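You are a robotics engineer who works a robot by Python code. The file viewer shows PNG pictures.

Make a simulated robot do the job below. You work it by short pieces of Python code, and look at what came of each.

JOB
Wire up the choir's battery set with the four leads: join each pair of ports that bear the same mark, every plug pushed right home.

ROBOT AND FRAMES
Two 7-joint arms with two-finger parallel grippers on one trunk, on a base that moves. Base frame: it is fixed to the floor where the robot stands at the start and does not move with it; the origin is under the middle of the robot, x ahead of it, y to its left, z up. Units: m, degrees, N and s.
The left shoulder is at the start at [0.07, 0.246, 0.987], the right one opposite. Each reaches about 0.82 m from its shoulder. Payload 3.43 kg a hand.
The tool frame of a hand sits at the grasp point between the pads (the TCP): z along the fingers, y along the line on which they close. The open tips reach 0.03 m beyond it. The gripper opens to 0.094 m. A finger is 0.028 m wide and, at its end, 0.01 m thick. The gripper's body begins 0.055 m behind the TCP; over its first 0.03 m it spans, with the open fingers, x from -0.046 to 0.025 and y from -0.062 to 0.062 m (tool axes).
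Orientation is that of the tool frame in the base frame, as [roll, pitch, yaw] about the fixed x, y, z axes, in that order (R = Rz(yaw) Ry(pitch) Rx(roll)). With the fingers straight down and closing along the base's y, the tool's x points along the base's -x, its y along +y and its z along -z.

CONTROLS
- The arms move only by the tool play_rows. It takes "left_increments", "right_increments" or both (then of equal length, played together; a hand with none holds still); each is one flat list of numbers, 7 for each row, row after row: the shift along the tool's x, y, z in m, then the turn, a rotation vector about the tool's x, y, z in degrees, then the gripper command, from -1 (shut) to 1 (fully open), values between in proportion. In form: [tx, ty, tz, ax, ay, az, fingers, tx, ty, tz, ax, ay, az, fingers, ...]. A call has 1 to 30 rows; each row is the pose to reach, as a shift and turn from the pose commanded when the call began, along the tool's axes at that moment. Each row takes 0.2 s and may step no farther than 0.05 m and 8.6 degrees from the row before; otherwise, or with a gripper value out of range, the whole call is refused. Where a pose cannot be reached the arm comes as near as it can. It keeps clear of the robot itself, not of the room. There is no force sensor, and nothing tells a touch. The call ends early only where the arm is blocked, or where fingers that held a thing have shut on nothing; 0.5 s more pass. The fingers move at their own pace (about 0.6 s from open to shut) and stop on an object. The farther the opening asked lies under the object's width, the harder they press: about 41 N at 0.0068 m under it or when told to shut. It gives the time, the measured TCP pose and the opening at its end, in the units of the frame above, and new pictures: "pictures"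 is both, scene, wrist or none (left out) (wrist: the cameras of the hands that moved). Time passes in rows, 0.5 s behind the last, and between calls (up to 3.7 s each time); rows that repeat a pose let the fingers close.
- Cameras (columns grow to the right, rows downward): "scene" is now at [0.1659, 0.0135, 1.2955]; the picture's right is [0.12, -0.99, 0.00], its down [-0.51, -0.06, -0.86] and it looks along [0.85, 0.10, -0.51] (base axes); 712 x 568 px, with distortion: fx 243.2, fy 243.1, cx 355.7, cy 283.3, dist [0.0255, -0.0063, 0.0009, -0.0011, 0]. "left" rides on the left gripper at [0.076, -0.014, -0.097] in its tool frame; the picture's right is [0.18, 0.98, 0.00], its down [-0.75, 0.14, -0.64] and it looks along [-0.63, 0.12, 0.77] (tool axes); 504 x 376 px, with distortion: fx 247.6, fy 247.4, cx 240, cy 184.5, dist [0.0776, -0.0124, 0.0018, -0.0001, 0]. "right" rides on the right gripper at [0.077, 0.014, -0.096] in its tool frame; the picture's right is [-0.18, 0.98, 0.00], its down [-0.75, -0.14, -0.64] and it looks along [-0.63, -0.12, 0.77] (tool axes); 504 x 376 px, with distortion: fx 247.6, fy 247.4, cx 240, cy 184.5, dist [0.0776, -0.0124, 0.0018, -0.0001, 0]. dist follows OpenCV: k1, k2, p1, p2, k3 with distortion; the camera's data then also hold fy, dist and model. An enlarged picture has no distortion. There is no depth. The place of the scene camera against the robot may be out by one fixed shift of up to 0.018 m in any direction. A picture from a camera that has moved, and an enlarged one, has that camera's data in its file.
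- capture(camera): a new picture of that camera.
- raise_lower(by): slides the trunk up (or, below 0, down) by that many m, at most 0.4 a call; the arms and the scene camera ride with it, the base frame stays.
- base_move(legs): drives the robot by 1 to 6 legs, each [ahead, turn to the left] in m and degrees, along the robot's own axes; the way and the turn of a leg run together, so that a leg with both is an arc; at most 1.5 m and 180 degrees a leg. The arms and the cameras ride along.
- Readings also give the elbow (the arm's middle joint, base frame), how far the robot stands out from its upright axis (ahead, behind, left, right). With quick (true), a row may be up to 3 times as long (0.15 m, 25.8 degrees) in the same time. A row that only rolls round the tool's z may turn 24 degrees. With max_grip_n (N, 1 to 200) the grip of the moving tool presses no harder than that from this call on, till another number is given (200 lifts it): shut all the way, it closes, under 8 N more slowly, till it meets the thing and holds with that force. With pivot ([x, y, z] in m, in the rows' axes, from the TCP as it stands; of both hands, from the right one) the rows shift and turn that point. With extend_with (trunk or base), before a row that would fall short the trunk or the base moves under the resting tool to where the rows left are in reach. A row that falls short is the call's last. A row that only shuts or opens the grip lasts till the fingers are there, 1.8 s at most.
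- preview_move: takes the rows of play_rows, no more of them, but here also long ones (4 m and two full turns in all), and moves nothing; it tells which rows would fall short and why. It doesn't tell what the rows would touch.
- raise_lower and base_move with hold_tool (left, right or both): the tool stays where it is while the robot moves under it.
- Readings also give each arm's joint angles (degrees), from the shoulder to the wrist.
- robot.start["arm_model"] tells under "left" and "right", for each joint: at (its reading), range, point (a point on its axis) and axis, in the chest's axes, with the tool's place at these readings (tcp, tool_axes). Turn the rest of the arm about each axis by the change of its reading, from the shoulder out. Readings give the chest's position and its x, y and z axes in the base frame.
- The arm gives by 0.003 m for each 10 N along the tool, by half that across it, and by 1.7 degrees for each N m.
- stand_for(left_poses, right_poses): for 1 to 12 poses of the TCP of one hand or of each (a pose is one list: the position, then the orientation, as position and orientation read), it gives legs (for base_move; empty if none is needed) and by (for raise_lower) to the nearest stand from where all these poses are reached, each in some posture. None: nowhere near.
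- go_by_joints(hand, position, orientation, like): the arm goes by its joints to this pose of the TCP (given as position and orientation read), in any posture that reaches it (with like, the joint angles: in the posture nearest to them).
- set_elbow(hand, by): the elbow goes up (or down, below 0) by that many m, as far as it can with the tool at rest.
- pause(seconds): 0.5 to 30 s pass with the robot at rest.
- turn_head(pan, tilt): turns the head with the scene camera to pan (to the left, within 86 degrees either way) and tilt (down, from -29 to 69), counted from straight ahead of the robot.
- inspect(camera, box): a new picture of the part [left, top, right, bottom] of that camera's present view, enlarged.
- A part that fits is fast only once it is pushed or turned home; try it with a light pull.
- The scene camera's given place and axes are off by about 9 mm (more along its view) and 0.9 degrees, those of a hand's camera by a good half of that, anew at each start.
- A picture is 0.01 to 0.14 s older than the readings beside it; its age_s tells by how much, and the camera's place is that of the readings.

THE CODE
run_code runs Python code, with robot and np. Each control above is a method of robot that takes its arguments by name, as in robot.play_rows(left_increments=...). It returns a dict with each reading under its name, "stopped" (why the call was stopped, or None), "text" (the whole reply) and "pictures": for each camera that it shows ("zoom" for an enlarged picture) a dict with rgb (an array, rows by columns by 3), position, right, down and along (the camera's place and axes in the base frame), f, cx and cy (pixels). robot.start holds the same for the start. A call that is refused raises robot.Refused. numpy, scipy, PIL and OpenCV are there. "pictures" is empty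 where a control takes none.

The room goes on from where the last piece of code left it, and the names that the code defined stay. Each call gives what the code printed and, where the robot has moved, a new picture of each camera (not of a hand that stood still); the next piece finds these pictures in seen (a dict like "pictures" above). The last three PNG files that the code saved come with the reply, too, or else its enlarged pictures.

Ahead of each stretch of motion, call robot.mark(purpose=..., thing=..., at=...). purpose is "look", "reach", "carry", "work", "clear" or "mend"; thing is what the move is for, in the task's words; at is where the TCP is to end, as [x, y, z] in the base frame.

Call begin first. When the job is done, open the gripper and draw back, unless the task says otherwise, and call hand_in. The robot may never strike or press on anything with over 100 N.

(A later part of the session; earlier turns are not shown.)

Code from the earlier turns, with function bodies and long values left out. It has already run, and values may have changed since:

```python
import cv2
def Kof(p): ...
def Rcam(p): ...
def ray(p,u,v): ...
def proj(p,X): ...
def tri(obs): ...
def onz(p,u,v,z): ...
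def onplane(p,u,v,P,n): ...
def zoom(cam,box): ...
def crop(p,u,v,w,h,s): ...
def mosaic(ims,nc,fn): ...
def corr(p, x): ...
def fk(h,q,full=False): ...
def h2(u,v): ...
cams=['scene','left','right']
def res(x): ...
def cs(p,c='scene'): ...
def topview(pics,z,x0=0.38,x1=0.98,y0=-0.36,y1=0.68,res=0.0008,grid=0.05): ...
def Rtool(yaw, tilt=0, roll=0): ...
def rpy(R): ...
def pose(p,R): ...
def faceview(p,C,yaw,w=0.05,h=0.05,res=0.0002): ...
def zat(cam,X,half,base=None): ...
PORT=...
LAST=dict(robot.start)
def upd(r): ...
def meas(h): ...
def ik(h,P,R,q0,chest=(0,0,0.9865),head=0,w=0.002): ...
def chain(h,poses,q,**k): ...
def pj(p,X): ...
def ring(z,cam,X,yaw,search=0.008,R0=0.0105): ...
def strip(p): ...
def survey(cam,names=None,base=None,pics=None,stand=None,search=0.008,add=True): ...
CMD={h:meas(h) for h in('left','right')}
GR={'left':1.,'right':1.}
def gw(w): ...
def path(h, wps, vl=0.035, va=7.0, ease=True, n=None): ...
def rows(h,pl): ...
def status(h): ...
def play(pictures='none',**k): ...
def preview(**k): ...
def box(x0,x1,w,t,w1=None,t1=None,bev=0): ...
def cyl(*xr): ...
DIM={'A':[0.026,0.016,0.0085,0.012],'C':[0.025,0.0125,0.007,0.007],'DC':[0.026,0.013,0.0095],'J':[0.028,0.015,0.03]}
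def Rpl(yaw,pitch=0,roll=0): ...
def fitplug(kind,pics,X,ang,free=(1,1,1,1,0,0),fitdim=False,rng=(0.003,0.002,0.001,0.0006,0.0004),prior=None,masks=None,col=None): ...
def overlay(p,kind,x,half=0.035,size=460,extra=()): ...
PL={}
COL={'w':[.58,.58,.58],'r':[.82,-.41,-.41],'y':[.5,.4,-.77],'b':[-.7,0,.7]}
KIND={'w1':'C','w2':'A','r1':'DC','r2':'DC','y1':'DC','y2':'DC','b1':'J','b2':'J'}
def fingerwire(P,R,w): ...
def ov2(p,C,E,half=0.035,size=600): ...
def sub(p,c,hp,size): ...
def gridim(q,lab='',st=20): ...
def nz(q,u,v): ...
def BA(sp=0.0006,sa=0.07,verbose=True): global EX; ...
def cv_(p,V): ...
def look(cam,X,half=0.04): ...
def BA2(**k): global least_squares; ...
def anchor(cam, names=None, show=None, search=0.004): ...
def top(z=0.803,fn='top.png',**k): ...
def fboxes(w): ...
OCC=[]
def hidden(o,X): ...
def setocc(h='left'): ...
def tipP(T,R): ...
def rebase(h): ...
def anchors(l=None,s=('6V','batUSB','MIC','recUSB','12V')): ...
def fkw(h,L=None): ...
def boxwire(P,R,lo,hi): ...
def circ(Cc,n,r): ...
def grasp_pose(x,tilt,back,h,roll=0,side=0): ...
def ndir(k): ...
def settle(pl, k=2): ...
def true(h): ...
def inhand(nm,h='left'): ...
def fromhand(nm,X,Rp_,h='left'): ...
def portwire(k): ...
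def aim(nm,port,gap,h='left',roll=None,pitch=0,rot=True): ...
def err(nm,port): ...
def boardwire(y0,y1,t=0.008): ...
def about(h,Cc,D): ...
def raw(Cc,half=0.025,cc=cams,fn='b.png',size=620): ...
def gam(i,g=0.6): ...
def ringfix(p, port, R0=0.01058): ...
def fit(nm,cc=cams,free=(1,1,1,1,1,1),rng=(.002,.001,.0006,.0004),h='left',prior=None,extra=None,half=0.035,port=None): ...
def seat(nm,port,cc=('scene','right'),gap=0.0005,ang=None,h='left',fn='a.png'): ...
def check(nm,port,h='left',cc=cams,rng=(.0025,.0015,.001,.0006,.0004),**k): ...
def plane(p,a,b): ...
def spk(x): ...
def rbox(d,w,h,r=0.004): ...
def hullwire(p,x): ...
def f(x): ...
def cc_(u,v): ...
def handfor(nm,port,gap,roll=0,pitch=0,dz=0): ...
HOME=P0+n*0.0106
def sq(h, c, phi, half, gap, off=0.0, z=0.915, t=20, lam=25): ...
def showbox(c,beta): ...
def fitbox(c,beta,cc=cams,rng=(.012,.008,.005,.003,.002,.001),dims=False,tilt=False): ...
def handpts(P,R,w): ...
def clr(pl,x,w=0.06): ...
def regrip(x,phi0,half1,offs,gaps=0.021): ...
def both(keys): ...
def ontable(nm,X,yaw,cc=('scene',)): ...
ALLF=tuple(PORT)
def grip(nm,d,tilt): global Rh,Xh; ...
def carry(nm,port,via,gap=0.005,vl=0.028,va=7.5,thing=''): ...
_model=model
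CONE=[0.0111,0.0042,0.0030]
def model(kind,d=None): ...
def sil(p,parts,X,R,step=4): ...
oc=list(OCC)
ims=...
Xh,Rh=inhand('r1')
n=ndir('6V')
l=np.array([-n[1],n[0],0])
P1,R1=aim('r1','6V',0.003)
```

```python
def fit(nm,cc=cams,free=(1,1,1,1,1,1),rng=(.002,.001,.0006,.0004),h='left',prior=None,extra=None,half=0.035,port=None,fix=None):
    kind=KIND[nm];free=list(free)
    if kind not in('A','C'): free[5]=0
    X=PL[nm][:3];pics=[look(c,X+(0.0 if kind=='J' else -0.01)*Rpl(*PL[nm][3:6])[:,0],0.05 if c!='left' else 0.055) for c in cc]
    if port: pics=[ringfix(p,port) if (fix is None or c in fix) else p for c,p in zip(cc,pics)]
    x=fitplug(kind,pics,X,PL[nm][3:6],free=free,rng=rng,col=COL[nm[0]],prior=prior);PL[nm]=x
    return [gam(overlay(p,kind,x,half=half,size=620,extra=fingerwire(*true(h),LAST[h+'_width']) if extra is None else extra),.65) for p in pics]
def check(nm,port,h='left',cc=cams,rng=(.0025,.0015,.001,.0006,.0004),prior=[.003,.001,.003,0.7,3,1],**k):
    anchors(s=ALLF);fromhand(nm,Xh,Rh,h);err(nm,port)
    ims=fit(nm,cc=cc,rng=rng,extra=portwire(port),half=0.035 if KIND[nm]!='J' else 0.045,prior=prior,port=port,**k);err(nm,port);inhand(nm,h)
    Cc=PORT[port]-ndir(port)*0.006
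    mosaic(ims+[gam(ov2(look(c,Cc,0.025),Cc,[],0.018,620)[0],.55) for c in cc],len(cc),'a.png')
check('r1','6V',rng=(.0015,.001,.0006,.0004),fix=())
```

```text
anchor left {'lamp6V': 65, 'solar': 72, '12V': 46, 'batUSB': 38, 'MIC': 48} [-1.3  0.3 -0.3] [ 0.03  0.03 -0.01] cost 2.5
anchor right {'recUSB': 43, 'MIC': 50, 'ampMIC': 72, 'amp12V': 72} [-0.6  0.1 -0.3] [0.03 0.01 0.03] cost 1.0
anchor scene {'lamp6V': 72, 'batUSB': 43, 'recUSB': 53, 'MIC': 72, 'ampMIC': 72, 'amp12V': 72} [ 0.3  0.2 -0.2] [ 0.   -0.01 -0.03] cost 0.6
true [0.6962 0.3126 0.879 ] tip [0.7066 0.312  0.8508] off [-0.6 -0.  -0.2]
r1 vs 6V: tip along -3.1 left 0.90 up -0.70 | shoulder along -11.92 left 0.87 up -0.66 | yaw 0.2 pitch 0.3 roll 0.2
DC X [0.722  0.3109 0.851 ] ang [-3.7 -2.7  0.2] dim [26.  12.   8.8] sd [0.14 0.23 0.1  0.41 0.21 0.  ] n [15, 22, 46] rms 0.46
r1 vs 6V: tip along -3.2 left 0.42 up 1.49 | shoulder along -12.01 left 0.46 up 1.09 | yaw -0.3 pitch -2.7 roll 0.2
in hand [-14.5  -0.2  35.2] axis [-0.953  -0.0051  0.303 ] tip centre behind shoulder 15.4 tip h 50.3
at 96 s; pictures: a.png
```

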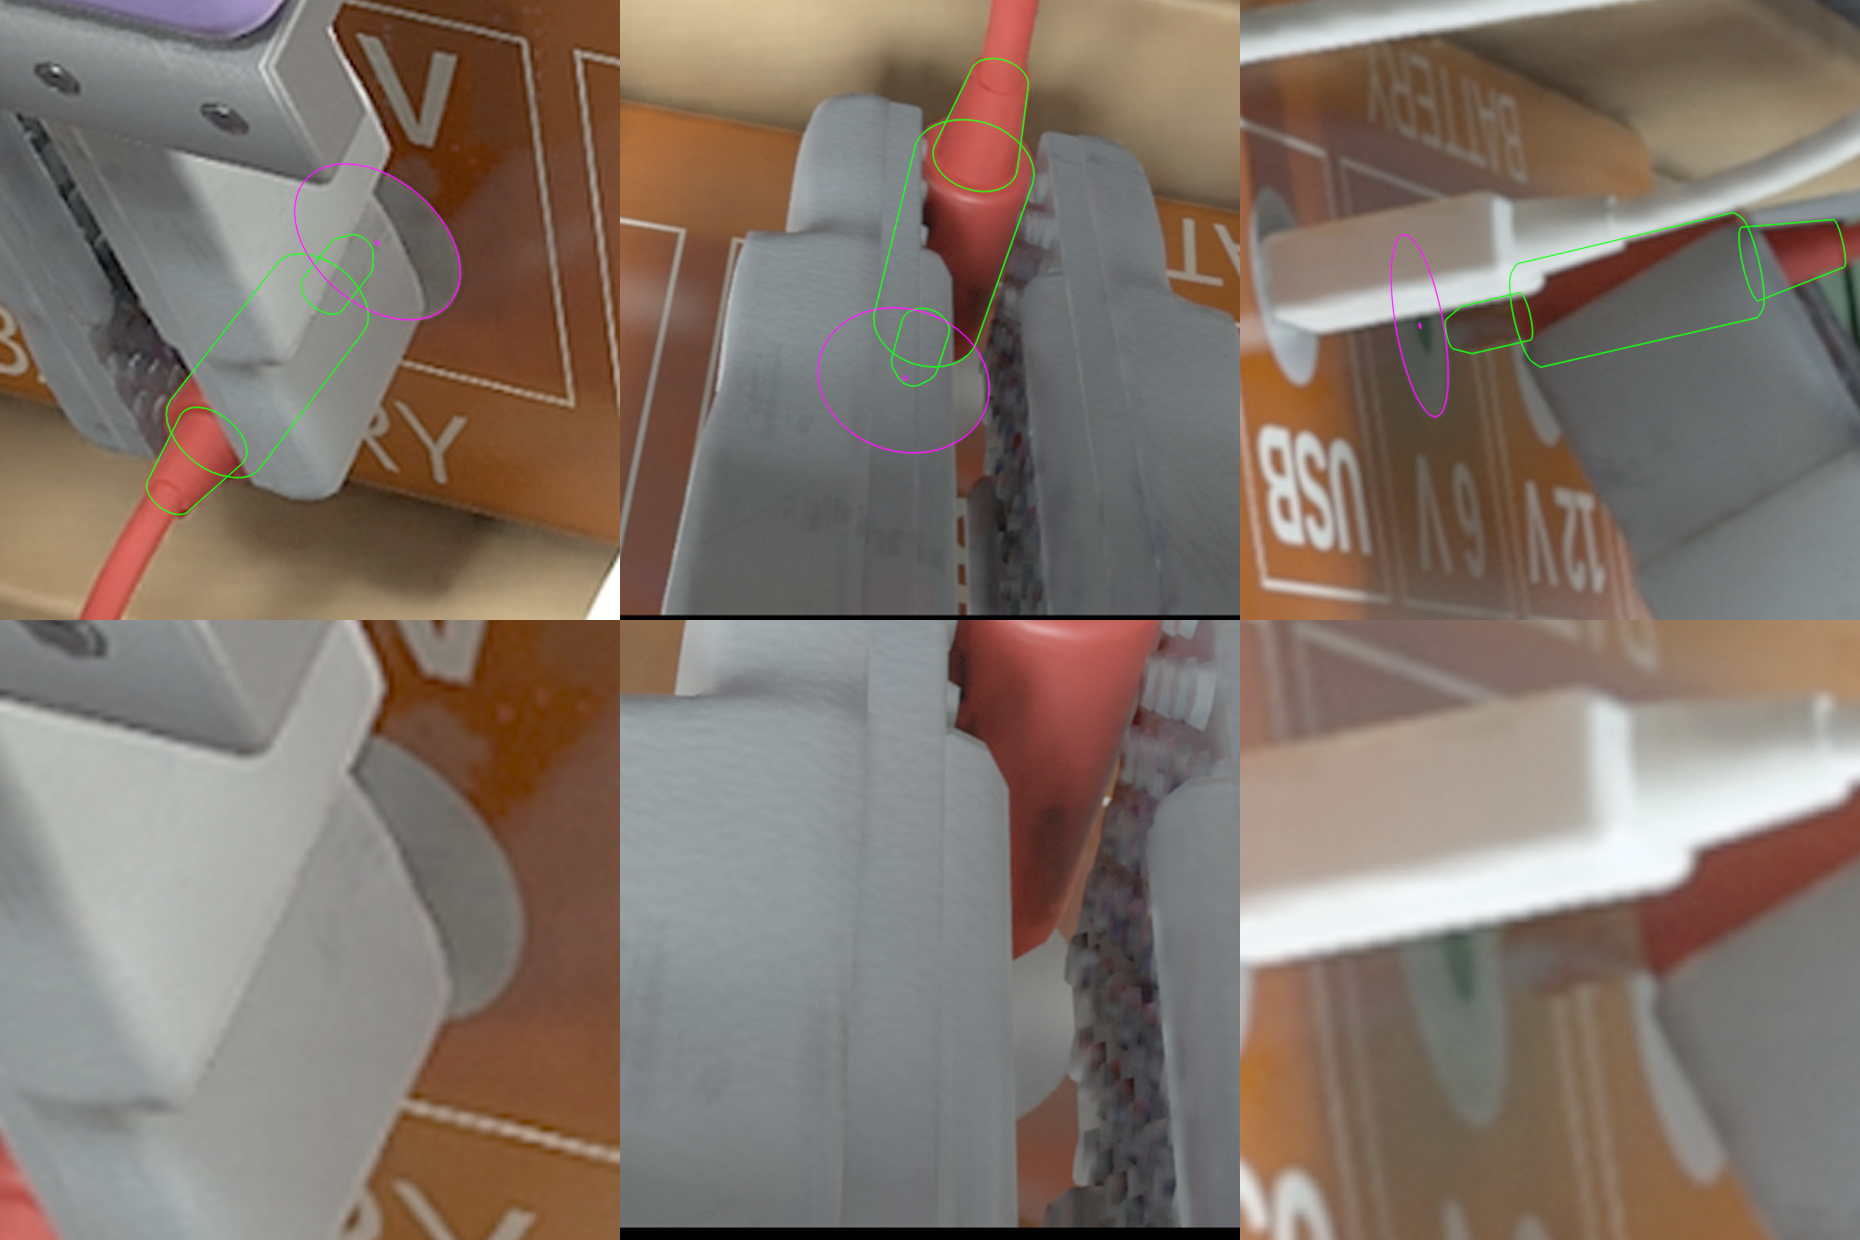

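```python
Xh,Rh=inhand('r1');PL['r1'][2]-=0.0001;PL['r1'][4]=-2.3;PL['r1'][3]=-3.4
def push(nm,port,over=0.007,thing='',zc=0.23):
    global HOME,n,l
    n=ndir(port);l=np.array([-n[1],n[0],0]);L=DIM[KIND[nm]][-1];P1,R1=aim(nm,port,0.0);HOME=P1+n*L
    ds=[-0.0025,-0.001,0.001]+list(np.linspace(0.001,L+over-0.001,int(np.ceil((L+over)/(0.003 if L<0.02 else 0.0045)))+1)[1:])+[L+over]
    robot.mark(purpose='work',thing=thing,at=HOME.tolist())
    return play(left=[(P1+n*d-[0,0,zc*over*np.clip((d-(L-0.005))/(over+0.005),0,1)],R1,-1) for d in ds])
r=push('r1','6V',thing="push the red plug into the battery's 6 V port")
```

```text
in hand [-14.5  -0.2  35.2] axis [-0.953  -0.0051  0.303 ] tip centre behind shoulder 15.4 tip h 50.3
left at [0.71   0.3108 0.8797] off mm [-6.9 -0.2  2.1] deg [-0.06  0.6  -0.03] w 0.0104 q [146.2, 32.8, 18.2, 92.0, -31.8, -57.1, 32.9] elb [0.3515, 0.3964, 1.1769] chest [0.1166, 0.0003, 0.9867] t 97.8
["left joints allow a turn about the tool's z of: [230.0, -190.0]"]
at 98 s; pictures: scene, left
```

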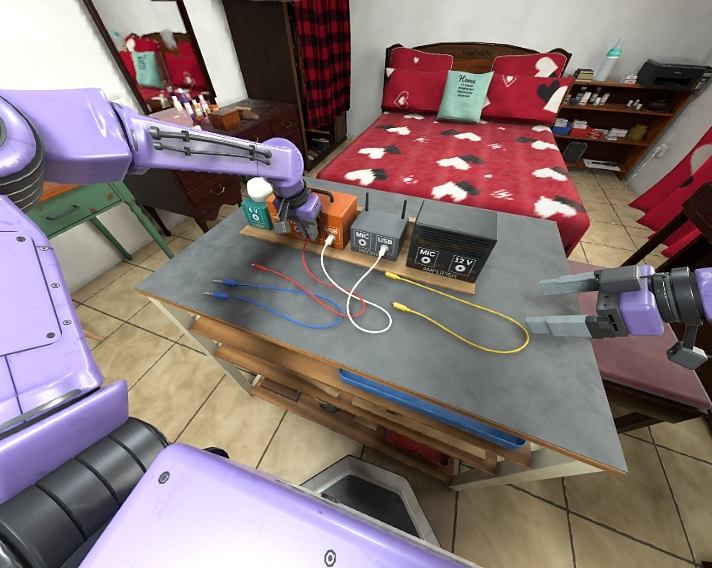

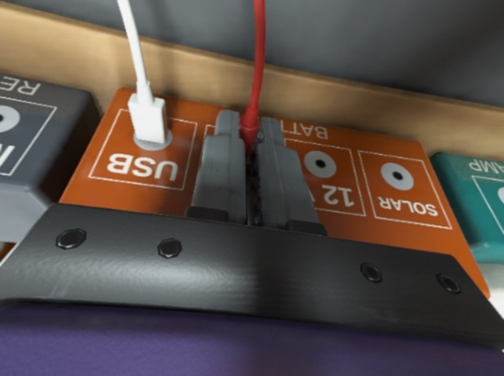

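```python
check('r1','6V',rng=(.0015,.001,.0006,.0004),fix=())
```

```text
anchor left {'solar': 72, '12V': 70, 'batUSB': 37} [-1.3  2.1  0.8] [0.04 0.01 0.06] cost 7.5
anchor right {'recUSB': 43, 'MIC': 49, 'ampMIC': 72, 'amp12V': 72} [-0.3  0.5 -0.4] [ 0.    0.02 -0.03] cost 1.2
anchor scene {'lamp6V': 72, '12V': 43, 'batUSB': 42, 'recUSB': 53, 'MIC': 72, 'ampMIC': 72, 'amp12V': 72} [0.1 0.2 0. ] [ 0.01 -0.01 -0.01] cost 0.4
true [0.71   0.3114 0.8798] tip [0.7191 0.3108 0.8512] off [-6.9  0.4  2.2]
r1 vs 6V: tip along 9.3 left -0.18 up 0.80 | shoulder along 0.50 left -0.10 up 0.79 | yaw -0.5 pitch -0.0 roll 0.2
DC X [0.7343 0.3093 0.8516] ang [-4.3 -0.6  0.2] dim [26.  12.   8.8] sd [0.2  0.28 0.11 0.5  0.21 0.  ] n [11, 15, 29] rms 0.42
r1 vs 6V: tip along 9.1 left -0.55 up 1.76 | shoulder along 0.32 left -0.41 up 1.66 | yaw -0.9 pitch -0.6 roll 0.2
in hand [-14.6  -0.5  34.3] axis [-0.9561 -0.0123  0.2926] tip centre behind shoulder 15.3 tip h 50.7
at 98 s; pictures: a.png
```

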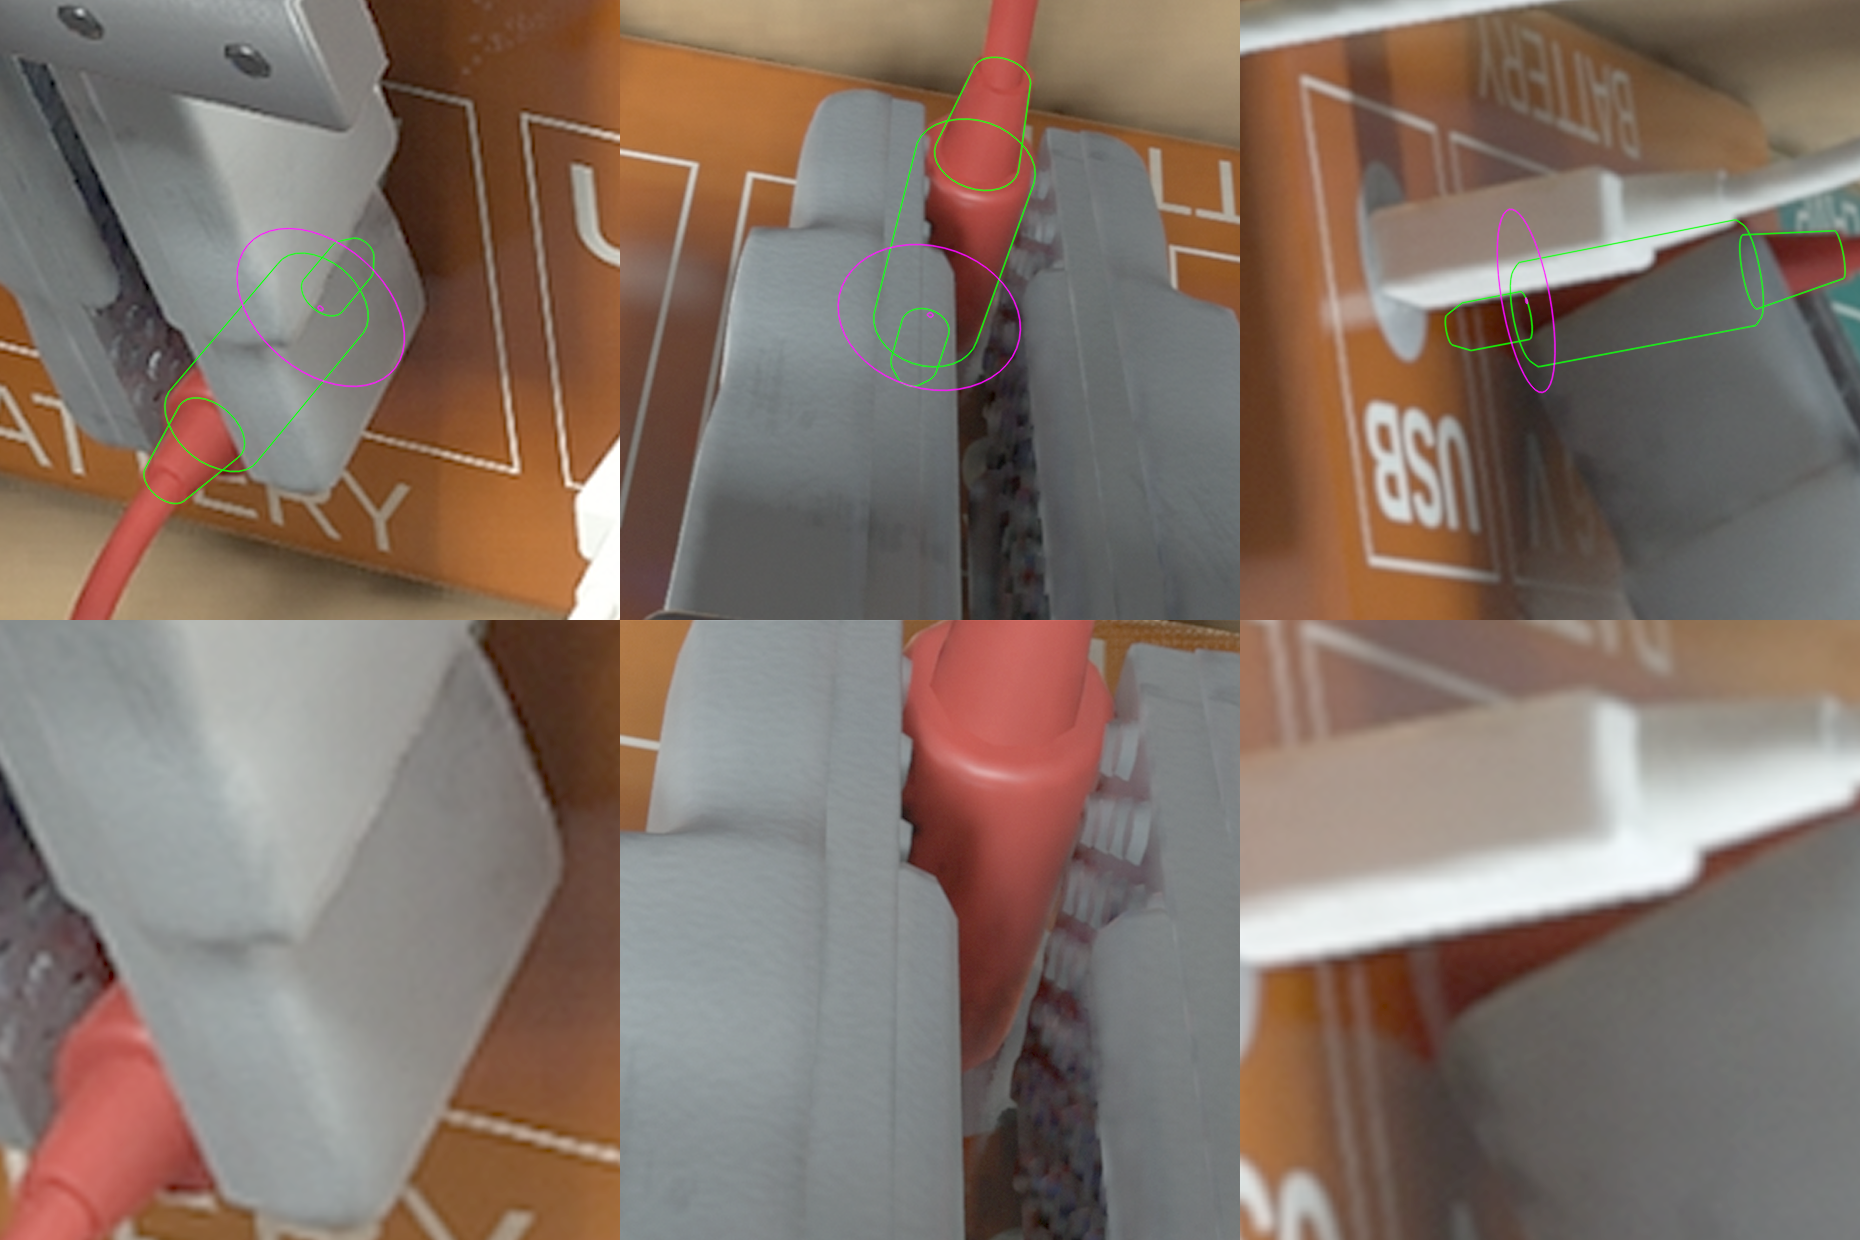

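```python
R1=CMD['left'][1]
robot.mark(purpose='work',thing='red plug in the battery 6V port (light pull)',at=(HOME-n*0.0012).tolist())
r=play(left=[(HOME+n*d-[0,0,z],R1,-1) for d,z in((0.004,0.0009),(0.0005,0.0001),(-0.0012,0))])
```

```text
left at [0.7098 0.3109 0.8793] off mm [ 1.1 -0.6  0.1] deg [ 0.09 -0.11  0.23] w 0.0104 q [147.6, 33.0, 17.3, 93.6, -32.9, -55.6, 33.3] elb [0.3516, 0.3947, 1.1766] chest [0.118, -0.0006, 0.9867] t 98.6
["left joints allow a turn about the tool's z of: [230.0, -200.0]"]
at 99 s; pictures: scene
```

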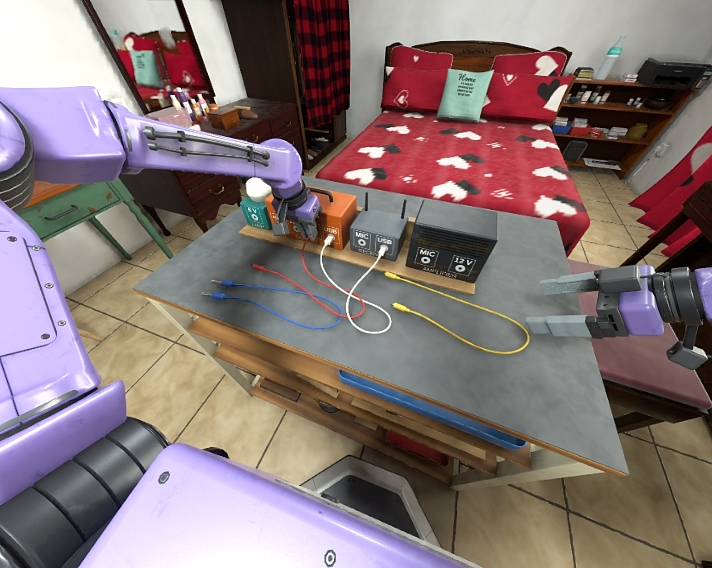

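```python
check('r1','6V',rng=(.0015,.001,.0006,.0004),fix=())
top()
```

```text
anchor left {'solar': 72, '12V': 72} [-1.2  0.2  0.4] [0.02 0.01 0.04] cost 2.3
anchor right {'recUSB': 43, 'MIC': 48, 'ampMIC': 72, 'amp12V': 72} [-0.6  0.9 -0.3] [ 0.05  0.01 -0.03] cost 2.9
anchor scene {'lamp6V': 72, '12V': 40, 'batUSB': 43, 'recUSB': 52, 'MIC': 72, 'ampMIC': 72, 'amp12V': 72} [0.  0.2 0. ] [ 0.   -0.01 -0.01] cost 0.8
true [0.7101 0.3115 0.8791] tip [0.7195 0.311  0.8506] off [ 1.3  0.1 -0.1]
r1 vs 6V: tip along 9.7 left 0.19 up 0.41 | shoulder along 0.87 left 0.24 up 0.31 | yaw -0.3 pitch -0.7 roll 0.3
DC X [0.7346 0.3097 0.8514] ang [-4.  -1.4  0.3] dim [26.  12.   8.8] sd [0.2  0.3  0.1  0.53 0.2  0.  ] n [10, 19, 33] rms 0.48
r1 vs 6V: tip along 9.4 left -0.12 up 1.69 | shoulder along 0.59 left -0.02 up 1.48 | yaw -0.6 pitch -1.4 roll 0.3
in hand [-14.6  -0.5  34. ] axis [-0.9565 -0.0102  0.2915] tip centre behind shoulder 15.2 tip h 50.1
at 99 s; pictures: a.png, top.png
```

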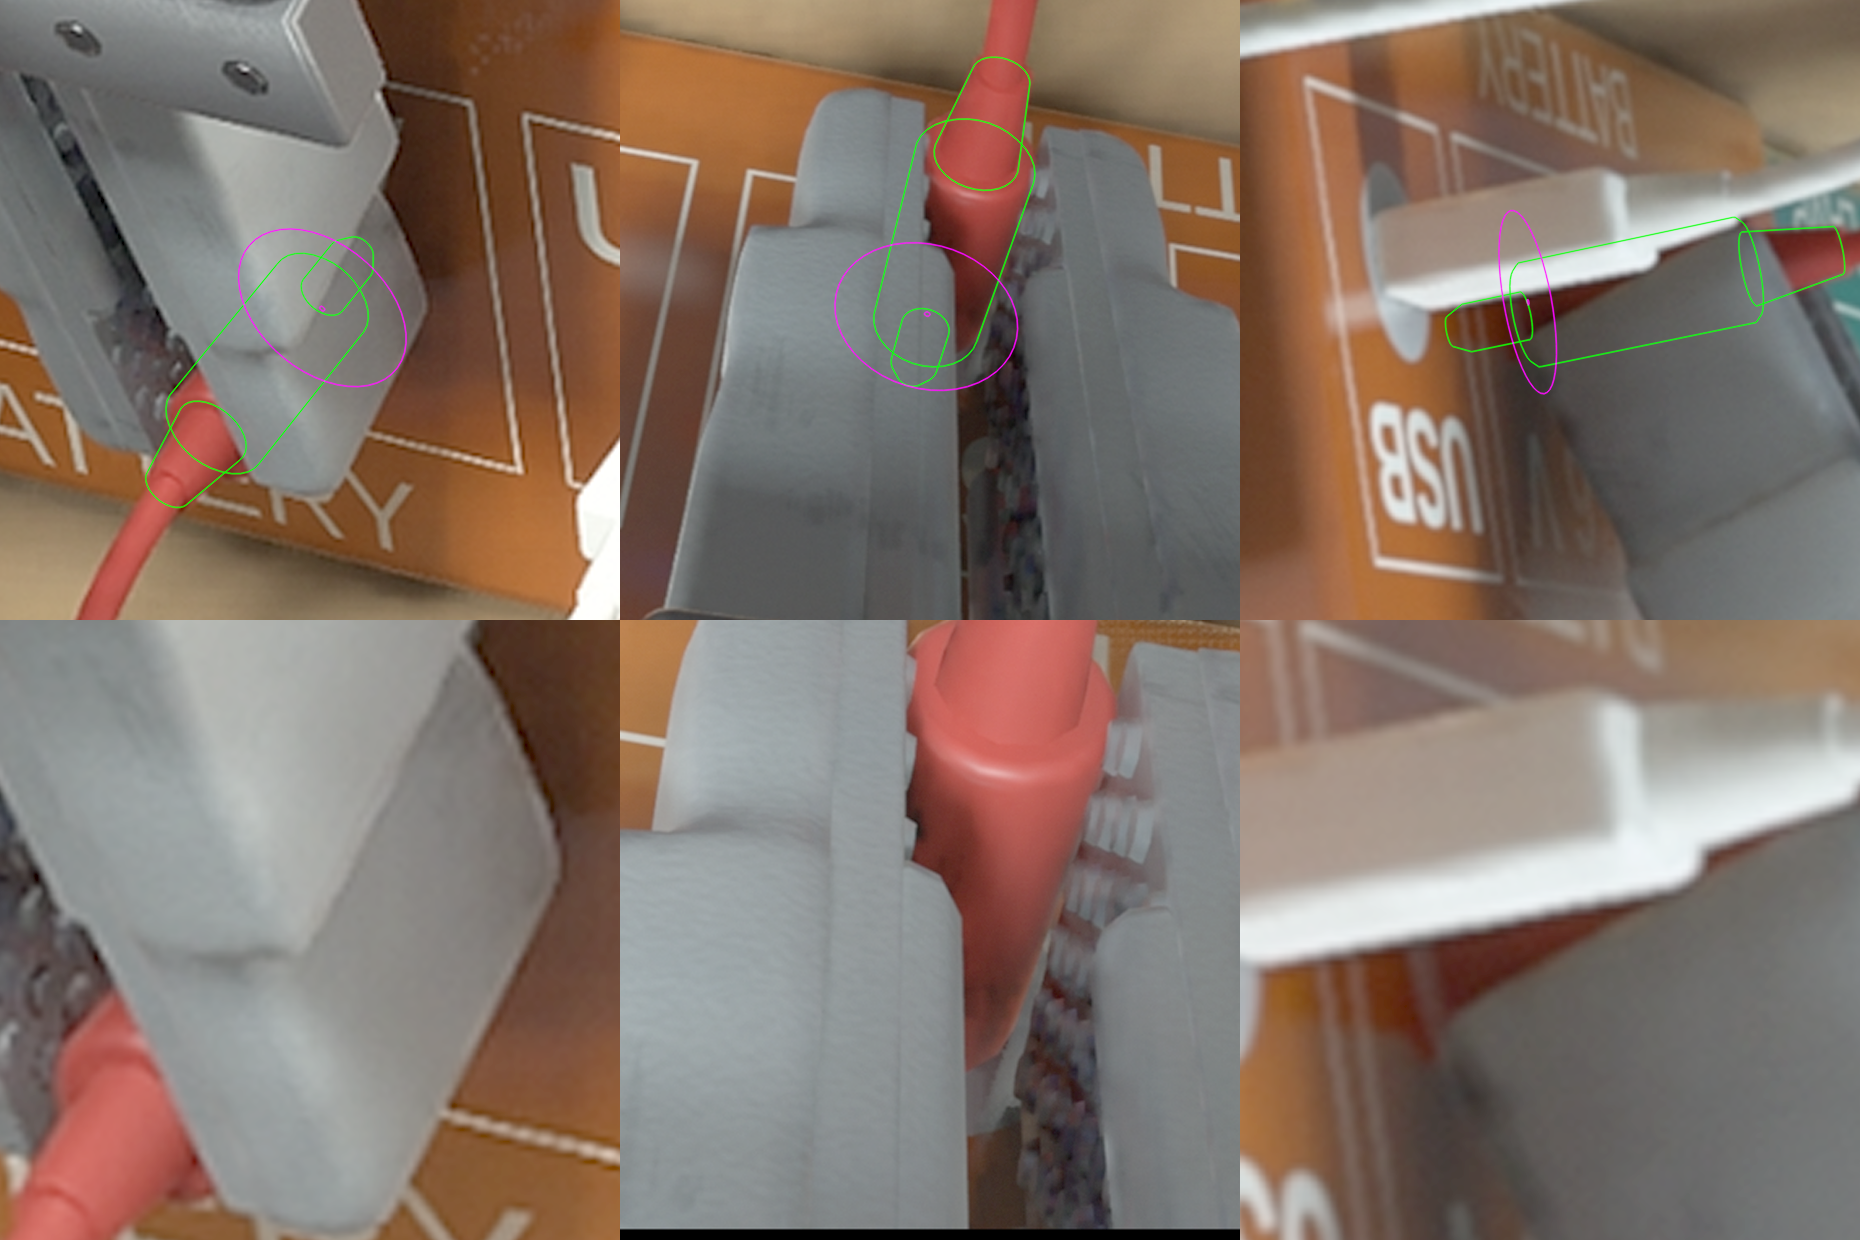

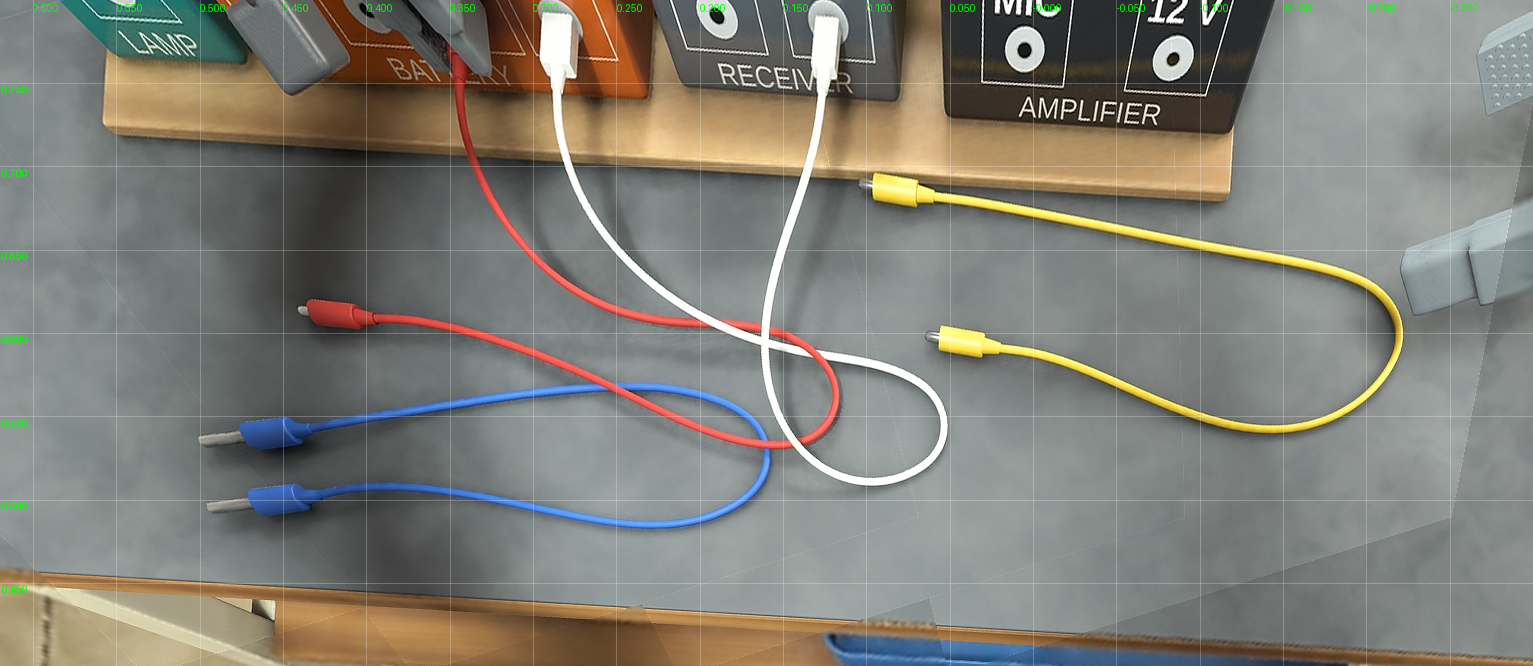

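```python
OCC[:]=[]
ims=ontable('r2',[0.610,0.428],84)
mosaic(ims,1,'a.png')
Pg,Rg=grasp_pose(PL['r2'],18,0.0145,0.005)
print(Pg)
P0,R0=CMD['left']
Pp=Pg+[0,0,0.016]
pl=[(HOME,R0,gw(0.026)),(HOME,R0,gw(0.026))]
_c,_g=CMD['left'],GR['left'];CMD['left']=(HOME,R0);GR['left']=gw(0.026)
pl+=settle(path('left',[(HOME+[-0.012,0,0.025],R0),(np.array([0.66,0.36,0.915]),Rtool(35,18)),(Pp+[0,0,0.03],Rg),(Pp,Rg)],vl=0.03,va=7.5))
CMD['left'],GR['left']=_c,_g
preview(left=pl)
```

```text
DC X [0.6099 0.4281 0.8065] ang [84.1  0.   0. ] dim [26.  12.   8.8] sd [0.07 0.08 0.   0.23 0.   0.  ] n [90] rms 0.45
[0.6075 0.4045 0.834 ]
19 every row is in reach
at 99 s; pictures: scene, a.png
```

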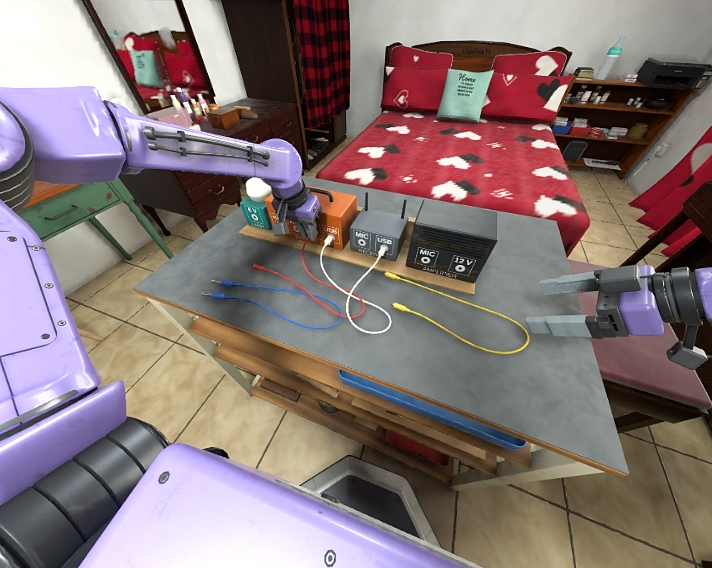

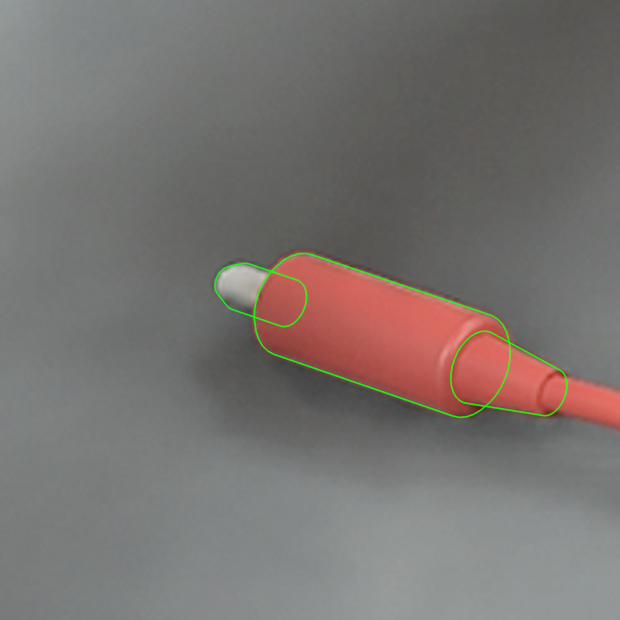

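```python
Cc=np.array([0.77,0.50,0.90])
nn=ndir('lamp6V');ll=np.array([-nn[1],nn[0],0]);Pp_=np.array(PORT['lamp6V'])
W=[np.array([Pp_+ll*0.035+[0,0,dz],Pp_-ll*0.035+[0,0,dz]]) for dz in (-0.0415,0.04,0.06,0.08,0.10)]
mosaic([ov2(look(c,Cc,0.14),Cc,W,0.11,700)[0] for c in ('scene','right')],2,'a.png')
```

```text
at 99 s; pictures: a.png
```

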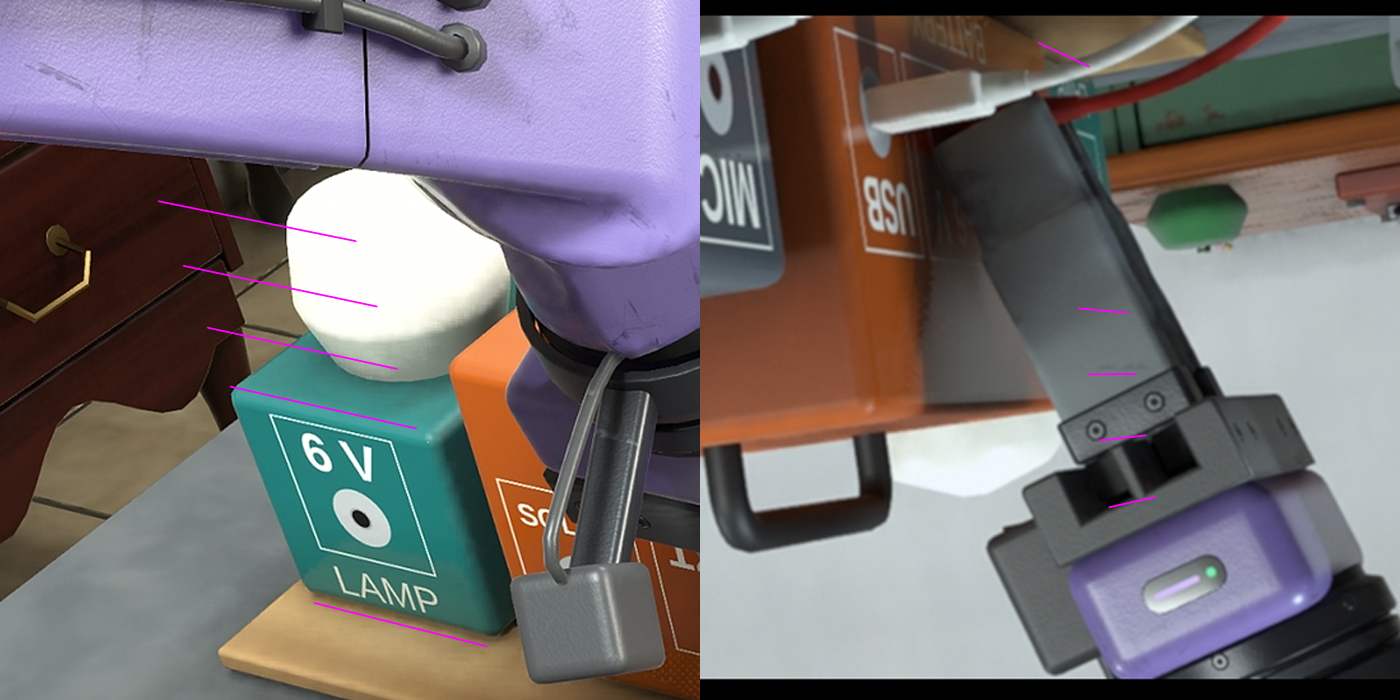

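```python
def release_to(nm,tilt,via,h=0.0052,back=0.0145,pre=0.016,thing0='',thing1='',op=0.026,op2=None,go=True):
    global Pg,Rg
    Pg,Rg=grasp_pose(PL[nm],tilt,back,h);P0,R0=CMD['left'];Pp=Pg+[0,0,pre];op2=op2 or op
    pl=[(HOME,R0,gw(op))]
    _c,_g=CMD['left'],GR['left'];CMD['left']=(HOME,R0);GR['left']=gw(op)
    pl2=settle(path('left',[(HOME+[-0.010,0,0.025],R0)]+[(np.array(p),Rtool(y,tilt),gw(op2)) for p,y in via]+[(Pp+[0,0,0.03],Rg),(Pp,Rg)],vl=0.03,va=7.5))
    CMD['left'],GR['left']=_c,_g
    t=robot.preview_move(left_increments=rows('left',pl+pl2))['text'];print(len(pl2),t)
    if go and t.startswith('every row'):
        robot.mark(purpose='clear',thing=thing0,at=HOME.tolist())
        play(left=[(HOME,R0,-1),(HOME,R0,gw(op))])
        robot.mark(purpose='reach',thing=thing1,at=Pg.tolist())
        return play(left=pl2)
r=release_to('r2',22,[([0.66,0.36,0.915],35)],thing0='red plug in the battery 6V port',thing1='second plug of the red lead')
```

```text
17 every row is in reach
left at [0.7113 0.3108 0.8817] off mm [ 1.4 -0.6  2.5] deg [ 0.09 -0.11  0.23] w 0.0265 q [147.5, 32.8, 17.4, 93.5, -32.7, -55.7, 33.4] elb [0.3506, 0.3955, 1.1807] chest [0.1175, -0.0009, 0.9867] t 99.3
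["left joints allow a turn about the tool's z of: [230.0, -190.0]"]
left at [0.608  0.4039 0.8491] off mm [ 0.7  1.4 -0.4] deg [-0.03 -0.28 -0.11] w 0.0265 q [154.2, 5.0, -11.2, 106.9, -16.8, -50.8, 106.9] elb [0.3384, 0.2764, 1.2341] chest [0.1175, -0.0008, 0.9869] t 103.1
["left joints allow a turn about the tool's z of: [330.0, -90.0]"]
at 103 s; pictures: scene, left
```

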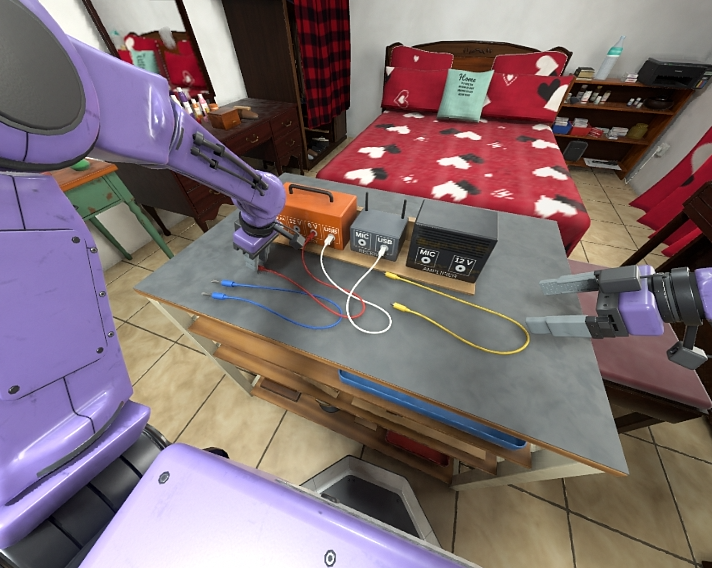

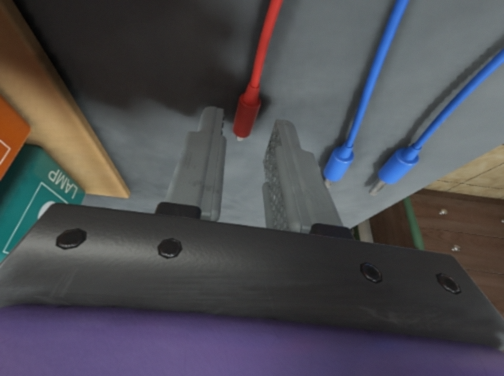

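```python
anchor('right');anchor('scene',list(ALLF));OCC[:]=[]
ims=seat('r1','6V',fn=None)
mosaic(ims+[gam(ov2(look(c,np.array(PORT['6V']),0.03),np.array(PORT['6V']),[],0.022,620)[0],.6) for c in ('scene','right')],2,'a.png')
anchors(s=ALLF)
ims=ontable('r2',PL['r2'][:2],PL['r2'][3],cc=('scene',))
print(PL['r2'])
ims+=fit('r2',cc=cams,free=(1,1,1,1,0,0),rng=(.002,.001,.0006,.0004))
inhand('r2')
mosaic(ims,2,'b.png')
```

```text
anchor right {'recUSB': 43, 'MIC': 50, 'ampMIC': 72, 'amp12V': 72} [-0.5  0.8 -0.4] [ 0.03  0.02 -0.04] cost 2.7
anchor scene {'12V': 62, '6V': 51, 'batUSB': 44, 'recUSB': 52, 'MIC': 72, 'ampMIC': 72, 'amp12V': 72} [ 0.4  0.3 -0.3] [-0.02 -0.01  0.01] cost 1.8
ringfix [-0.01  0.08] 71
ringfix [-1.03 -0.09] 22
DC X [0.7342 0.3097 0.8501] ang [-3.5  0.7  0.3] dim [26.  12.   8.8] sd [0.13 0.1  0.11 0.3  0.24 0.  ] n [82, 64] rms 0.51
r1 vs 6V: tip along 9.0 left 0.02 up 0.04 | shoulder along 0.24 left 0.04 up 0.14 | yaw -0.1 pitch 0.7 roll 0.3
anchor left {} [0. 0. 0.] [0. 0. 0.] cost 0.0
anchor right {'lamp6V': 40, 'recUSB': 43, 'MIC': 50, 'ampMIC': 72, 'amp12V': 72} [-0.6  0.9 -0.5] [ 0.04  0.02 -0.07] cost 3.1
anchor scene {'12V': 62, '6V': 51, 'batUSB': 44, 'recUSB': 52, 'MIC': 72, 'ampMIC': 72, 'amp12V': 72} [ 0.4  0.3 -0.3] [-0.02 -0.01  0.01] cost 1.8
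true [0.6082 0.4031 0.8492] tip [0.6096 0.4143 0.8214] off [ 1.   0.6 -0.3]
DC X [0.6096 0.428  0.8065] ang [84.2  0.   0. ] dim [26.  12.   8.8] sd [0.23 0.22 0.   0.51 0.   0.  ] n [40] rms 0.28
[ 0.6096  0.428   0.8065 84.1696  0.      0.      0.026   0.012   0.0088]
DC X [0.6115 0.4303 0.8043] ang [84.2  0.   0. ] dim [26.  12.   8.8] sd [0.04 0.12 0.08 0.13 0.   0.  ] n [42, 80, 0] rms 0.42
in hand [-8.5 -0.2 51.9] axis [-0.9266  0.0017  0.376 ] tip centre behind shoulder 16.1 tip h 20.9
at 103 s; pictures: a.png, b.png
```

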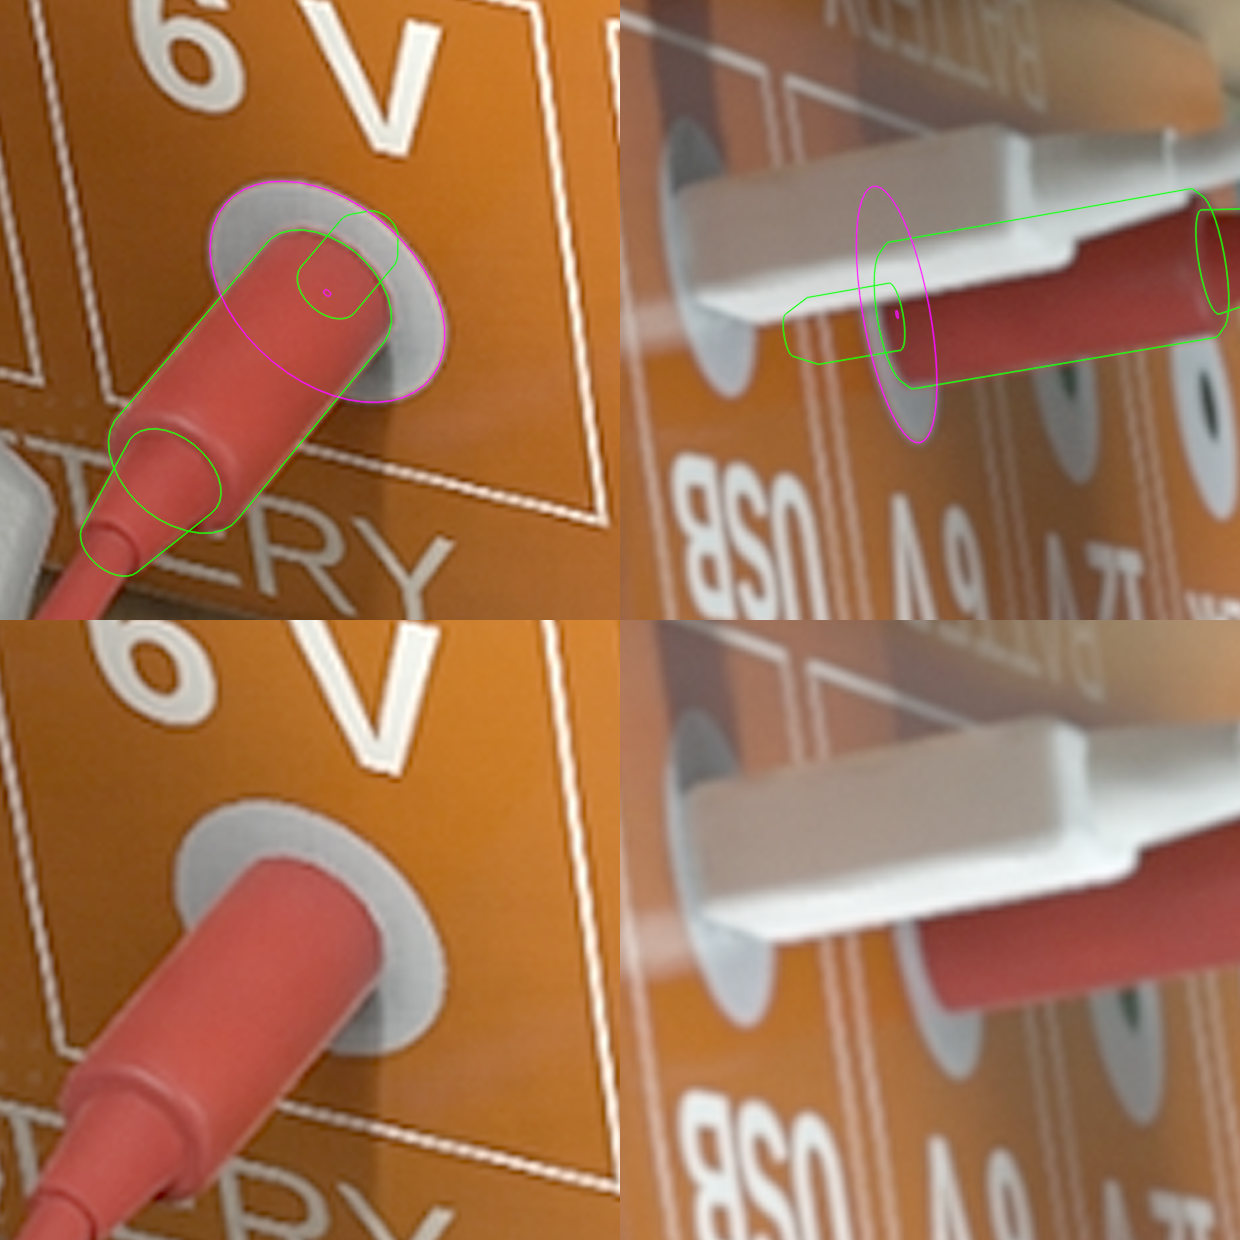

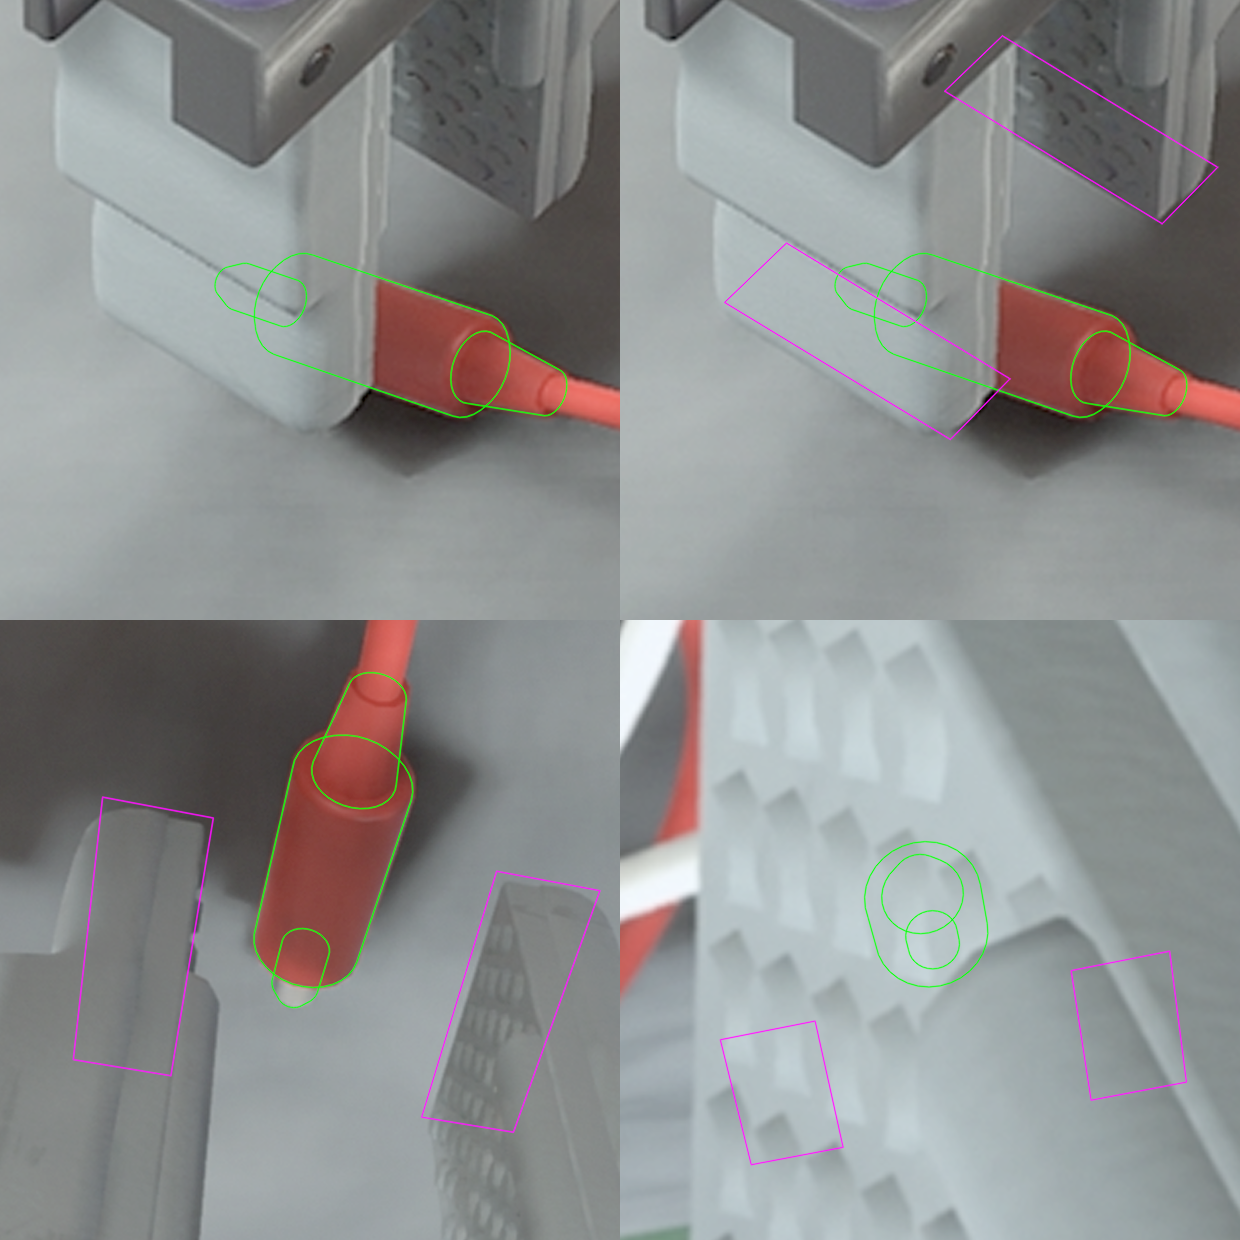

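```python
def grip2(nm,tilt,back=0.0145,below=0.0005):
    global Xh,Rh
    P,R=true('left');x=PL[nm];d=Rpl(x[3],0,0)[:,0];T=P+R@[0,0,.03]
    dv=x[:3]-d*back-[0,0,below]-T;print('move',dv*1000)
    P0,R0=CMD['left'];P1=P0+dv;g=GR['left']
    R1=Rtool(x[3],tilt,0)
    play(left=[(P0+dv*[1,1,0.6],R1,g),(P1,R1,g),(P1,R1,-1)])
    Xh=Rtool(0,tilt,0).T@np.array([back,0,below])+[0,0,0.03];Rh=Rtool(0,tilt,0).T;print('Xh',Xh)
    return abs(LAST['left_width']-DIM[KIND[nm]][1]+0.001)<0.0025
ok=grip2('r2',22)
print(ok)
if ok: r=carry('r2','lamp6V',[(np.array([0.65,0.47,0.885]),45)],gap=0.006,thing='second red plug to the lamp 6V port')
```

```text
move [  0.4669   1.5409 -17.5825]
left at [0.6065 0.4048 0.8327] off mm [-1.2  0.8  0.8] deg [ 0.08 -0.19 -0.25] w 0.0105 q [152.0, 4.6, -11.6, 107.4, -17.8, -47.8, 107.0] elb [0.3521, 0.2728, 1.2303] chest [0.1185, -0.0011, 0.9871] t 104.4
["left joints allow a turn about the tool's z of: [330.0, -90.0]"]
Xh [-0.0136  0.      0.035 ]
True
17
every row is in reach
left at [0.7118 0.5063 0.8794] off mm [0.5 2.  1.9] deg [ 0.08 -0.21  0.04] w 0.0105 q [147.3, 51.8, 11.9, 76.9, -32.4, -61.6, 9.0] elb [0.3154, 0.4711, 1.1249] chest [0.119, -0.0007, 0.9867] t 108.3
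["left joints allow a turn about the tool's z of: [190.0, -210.0]"]
at 108 s; pictures: scene, left
```

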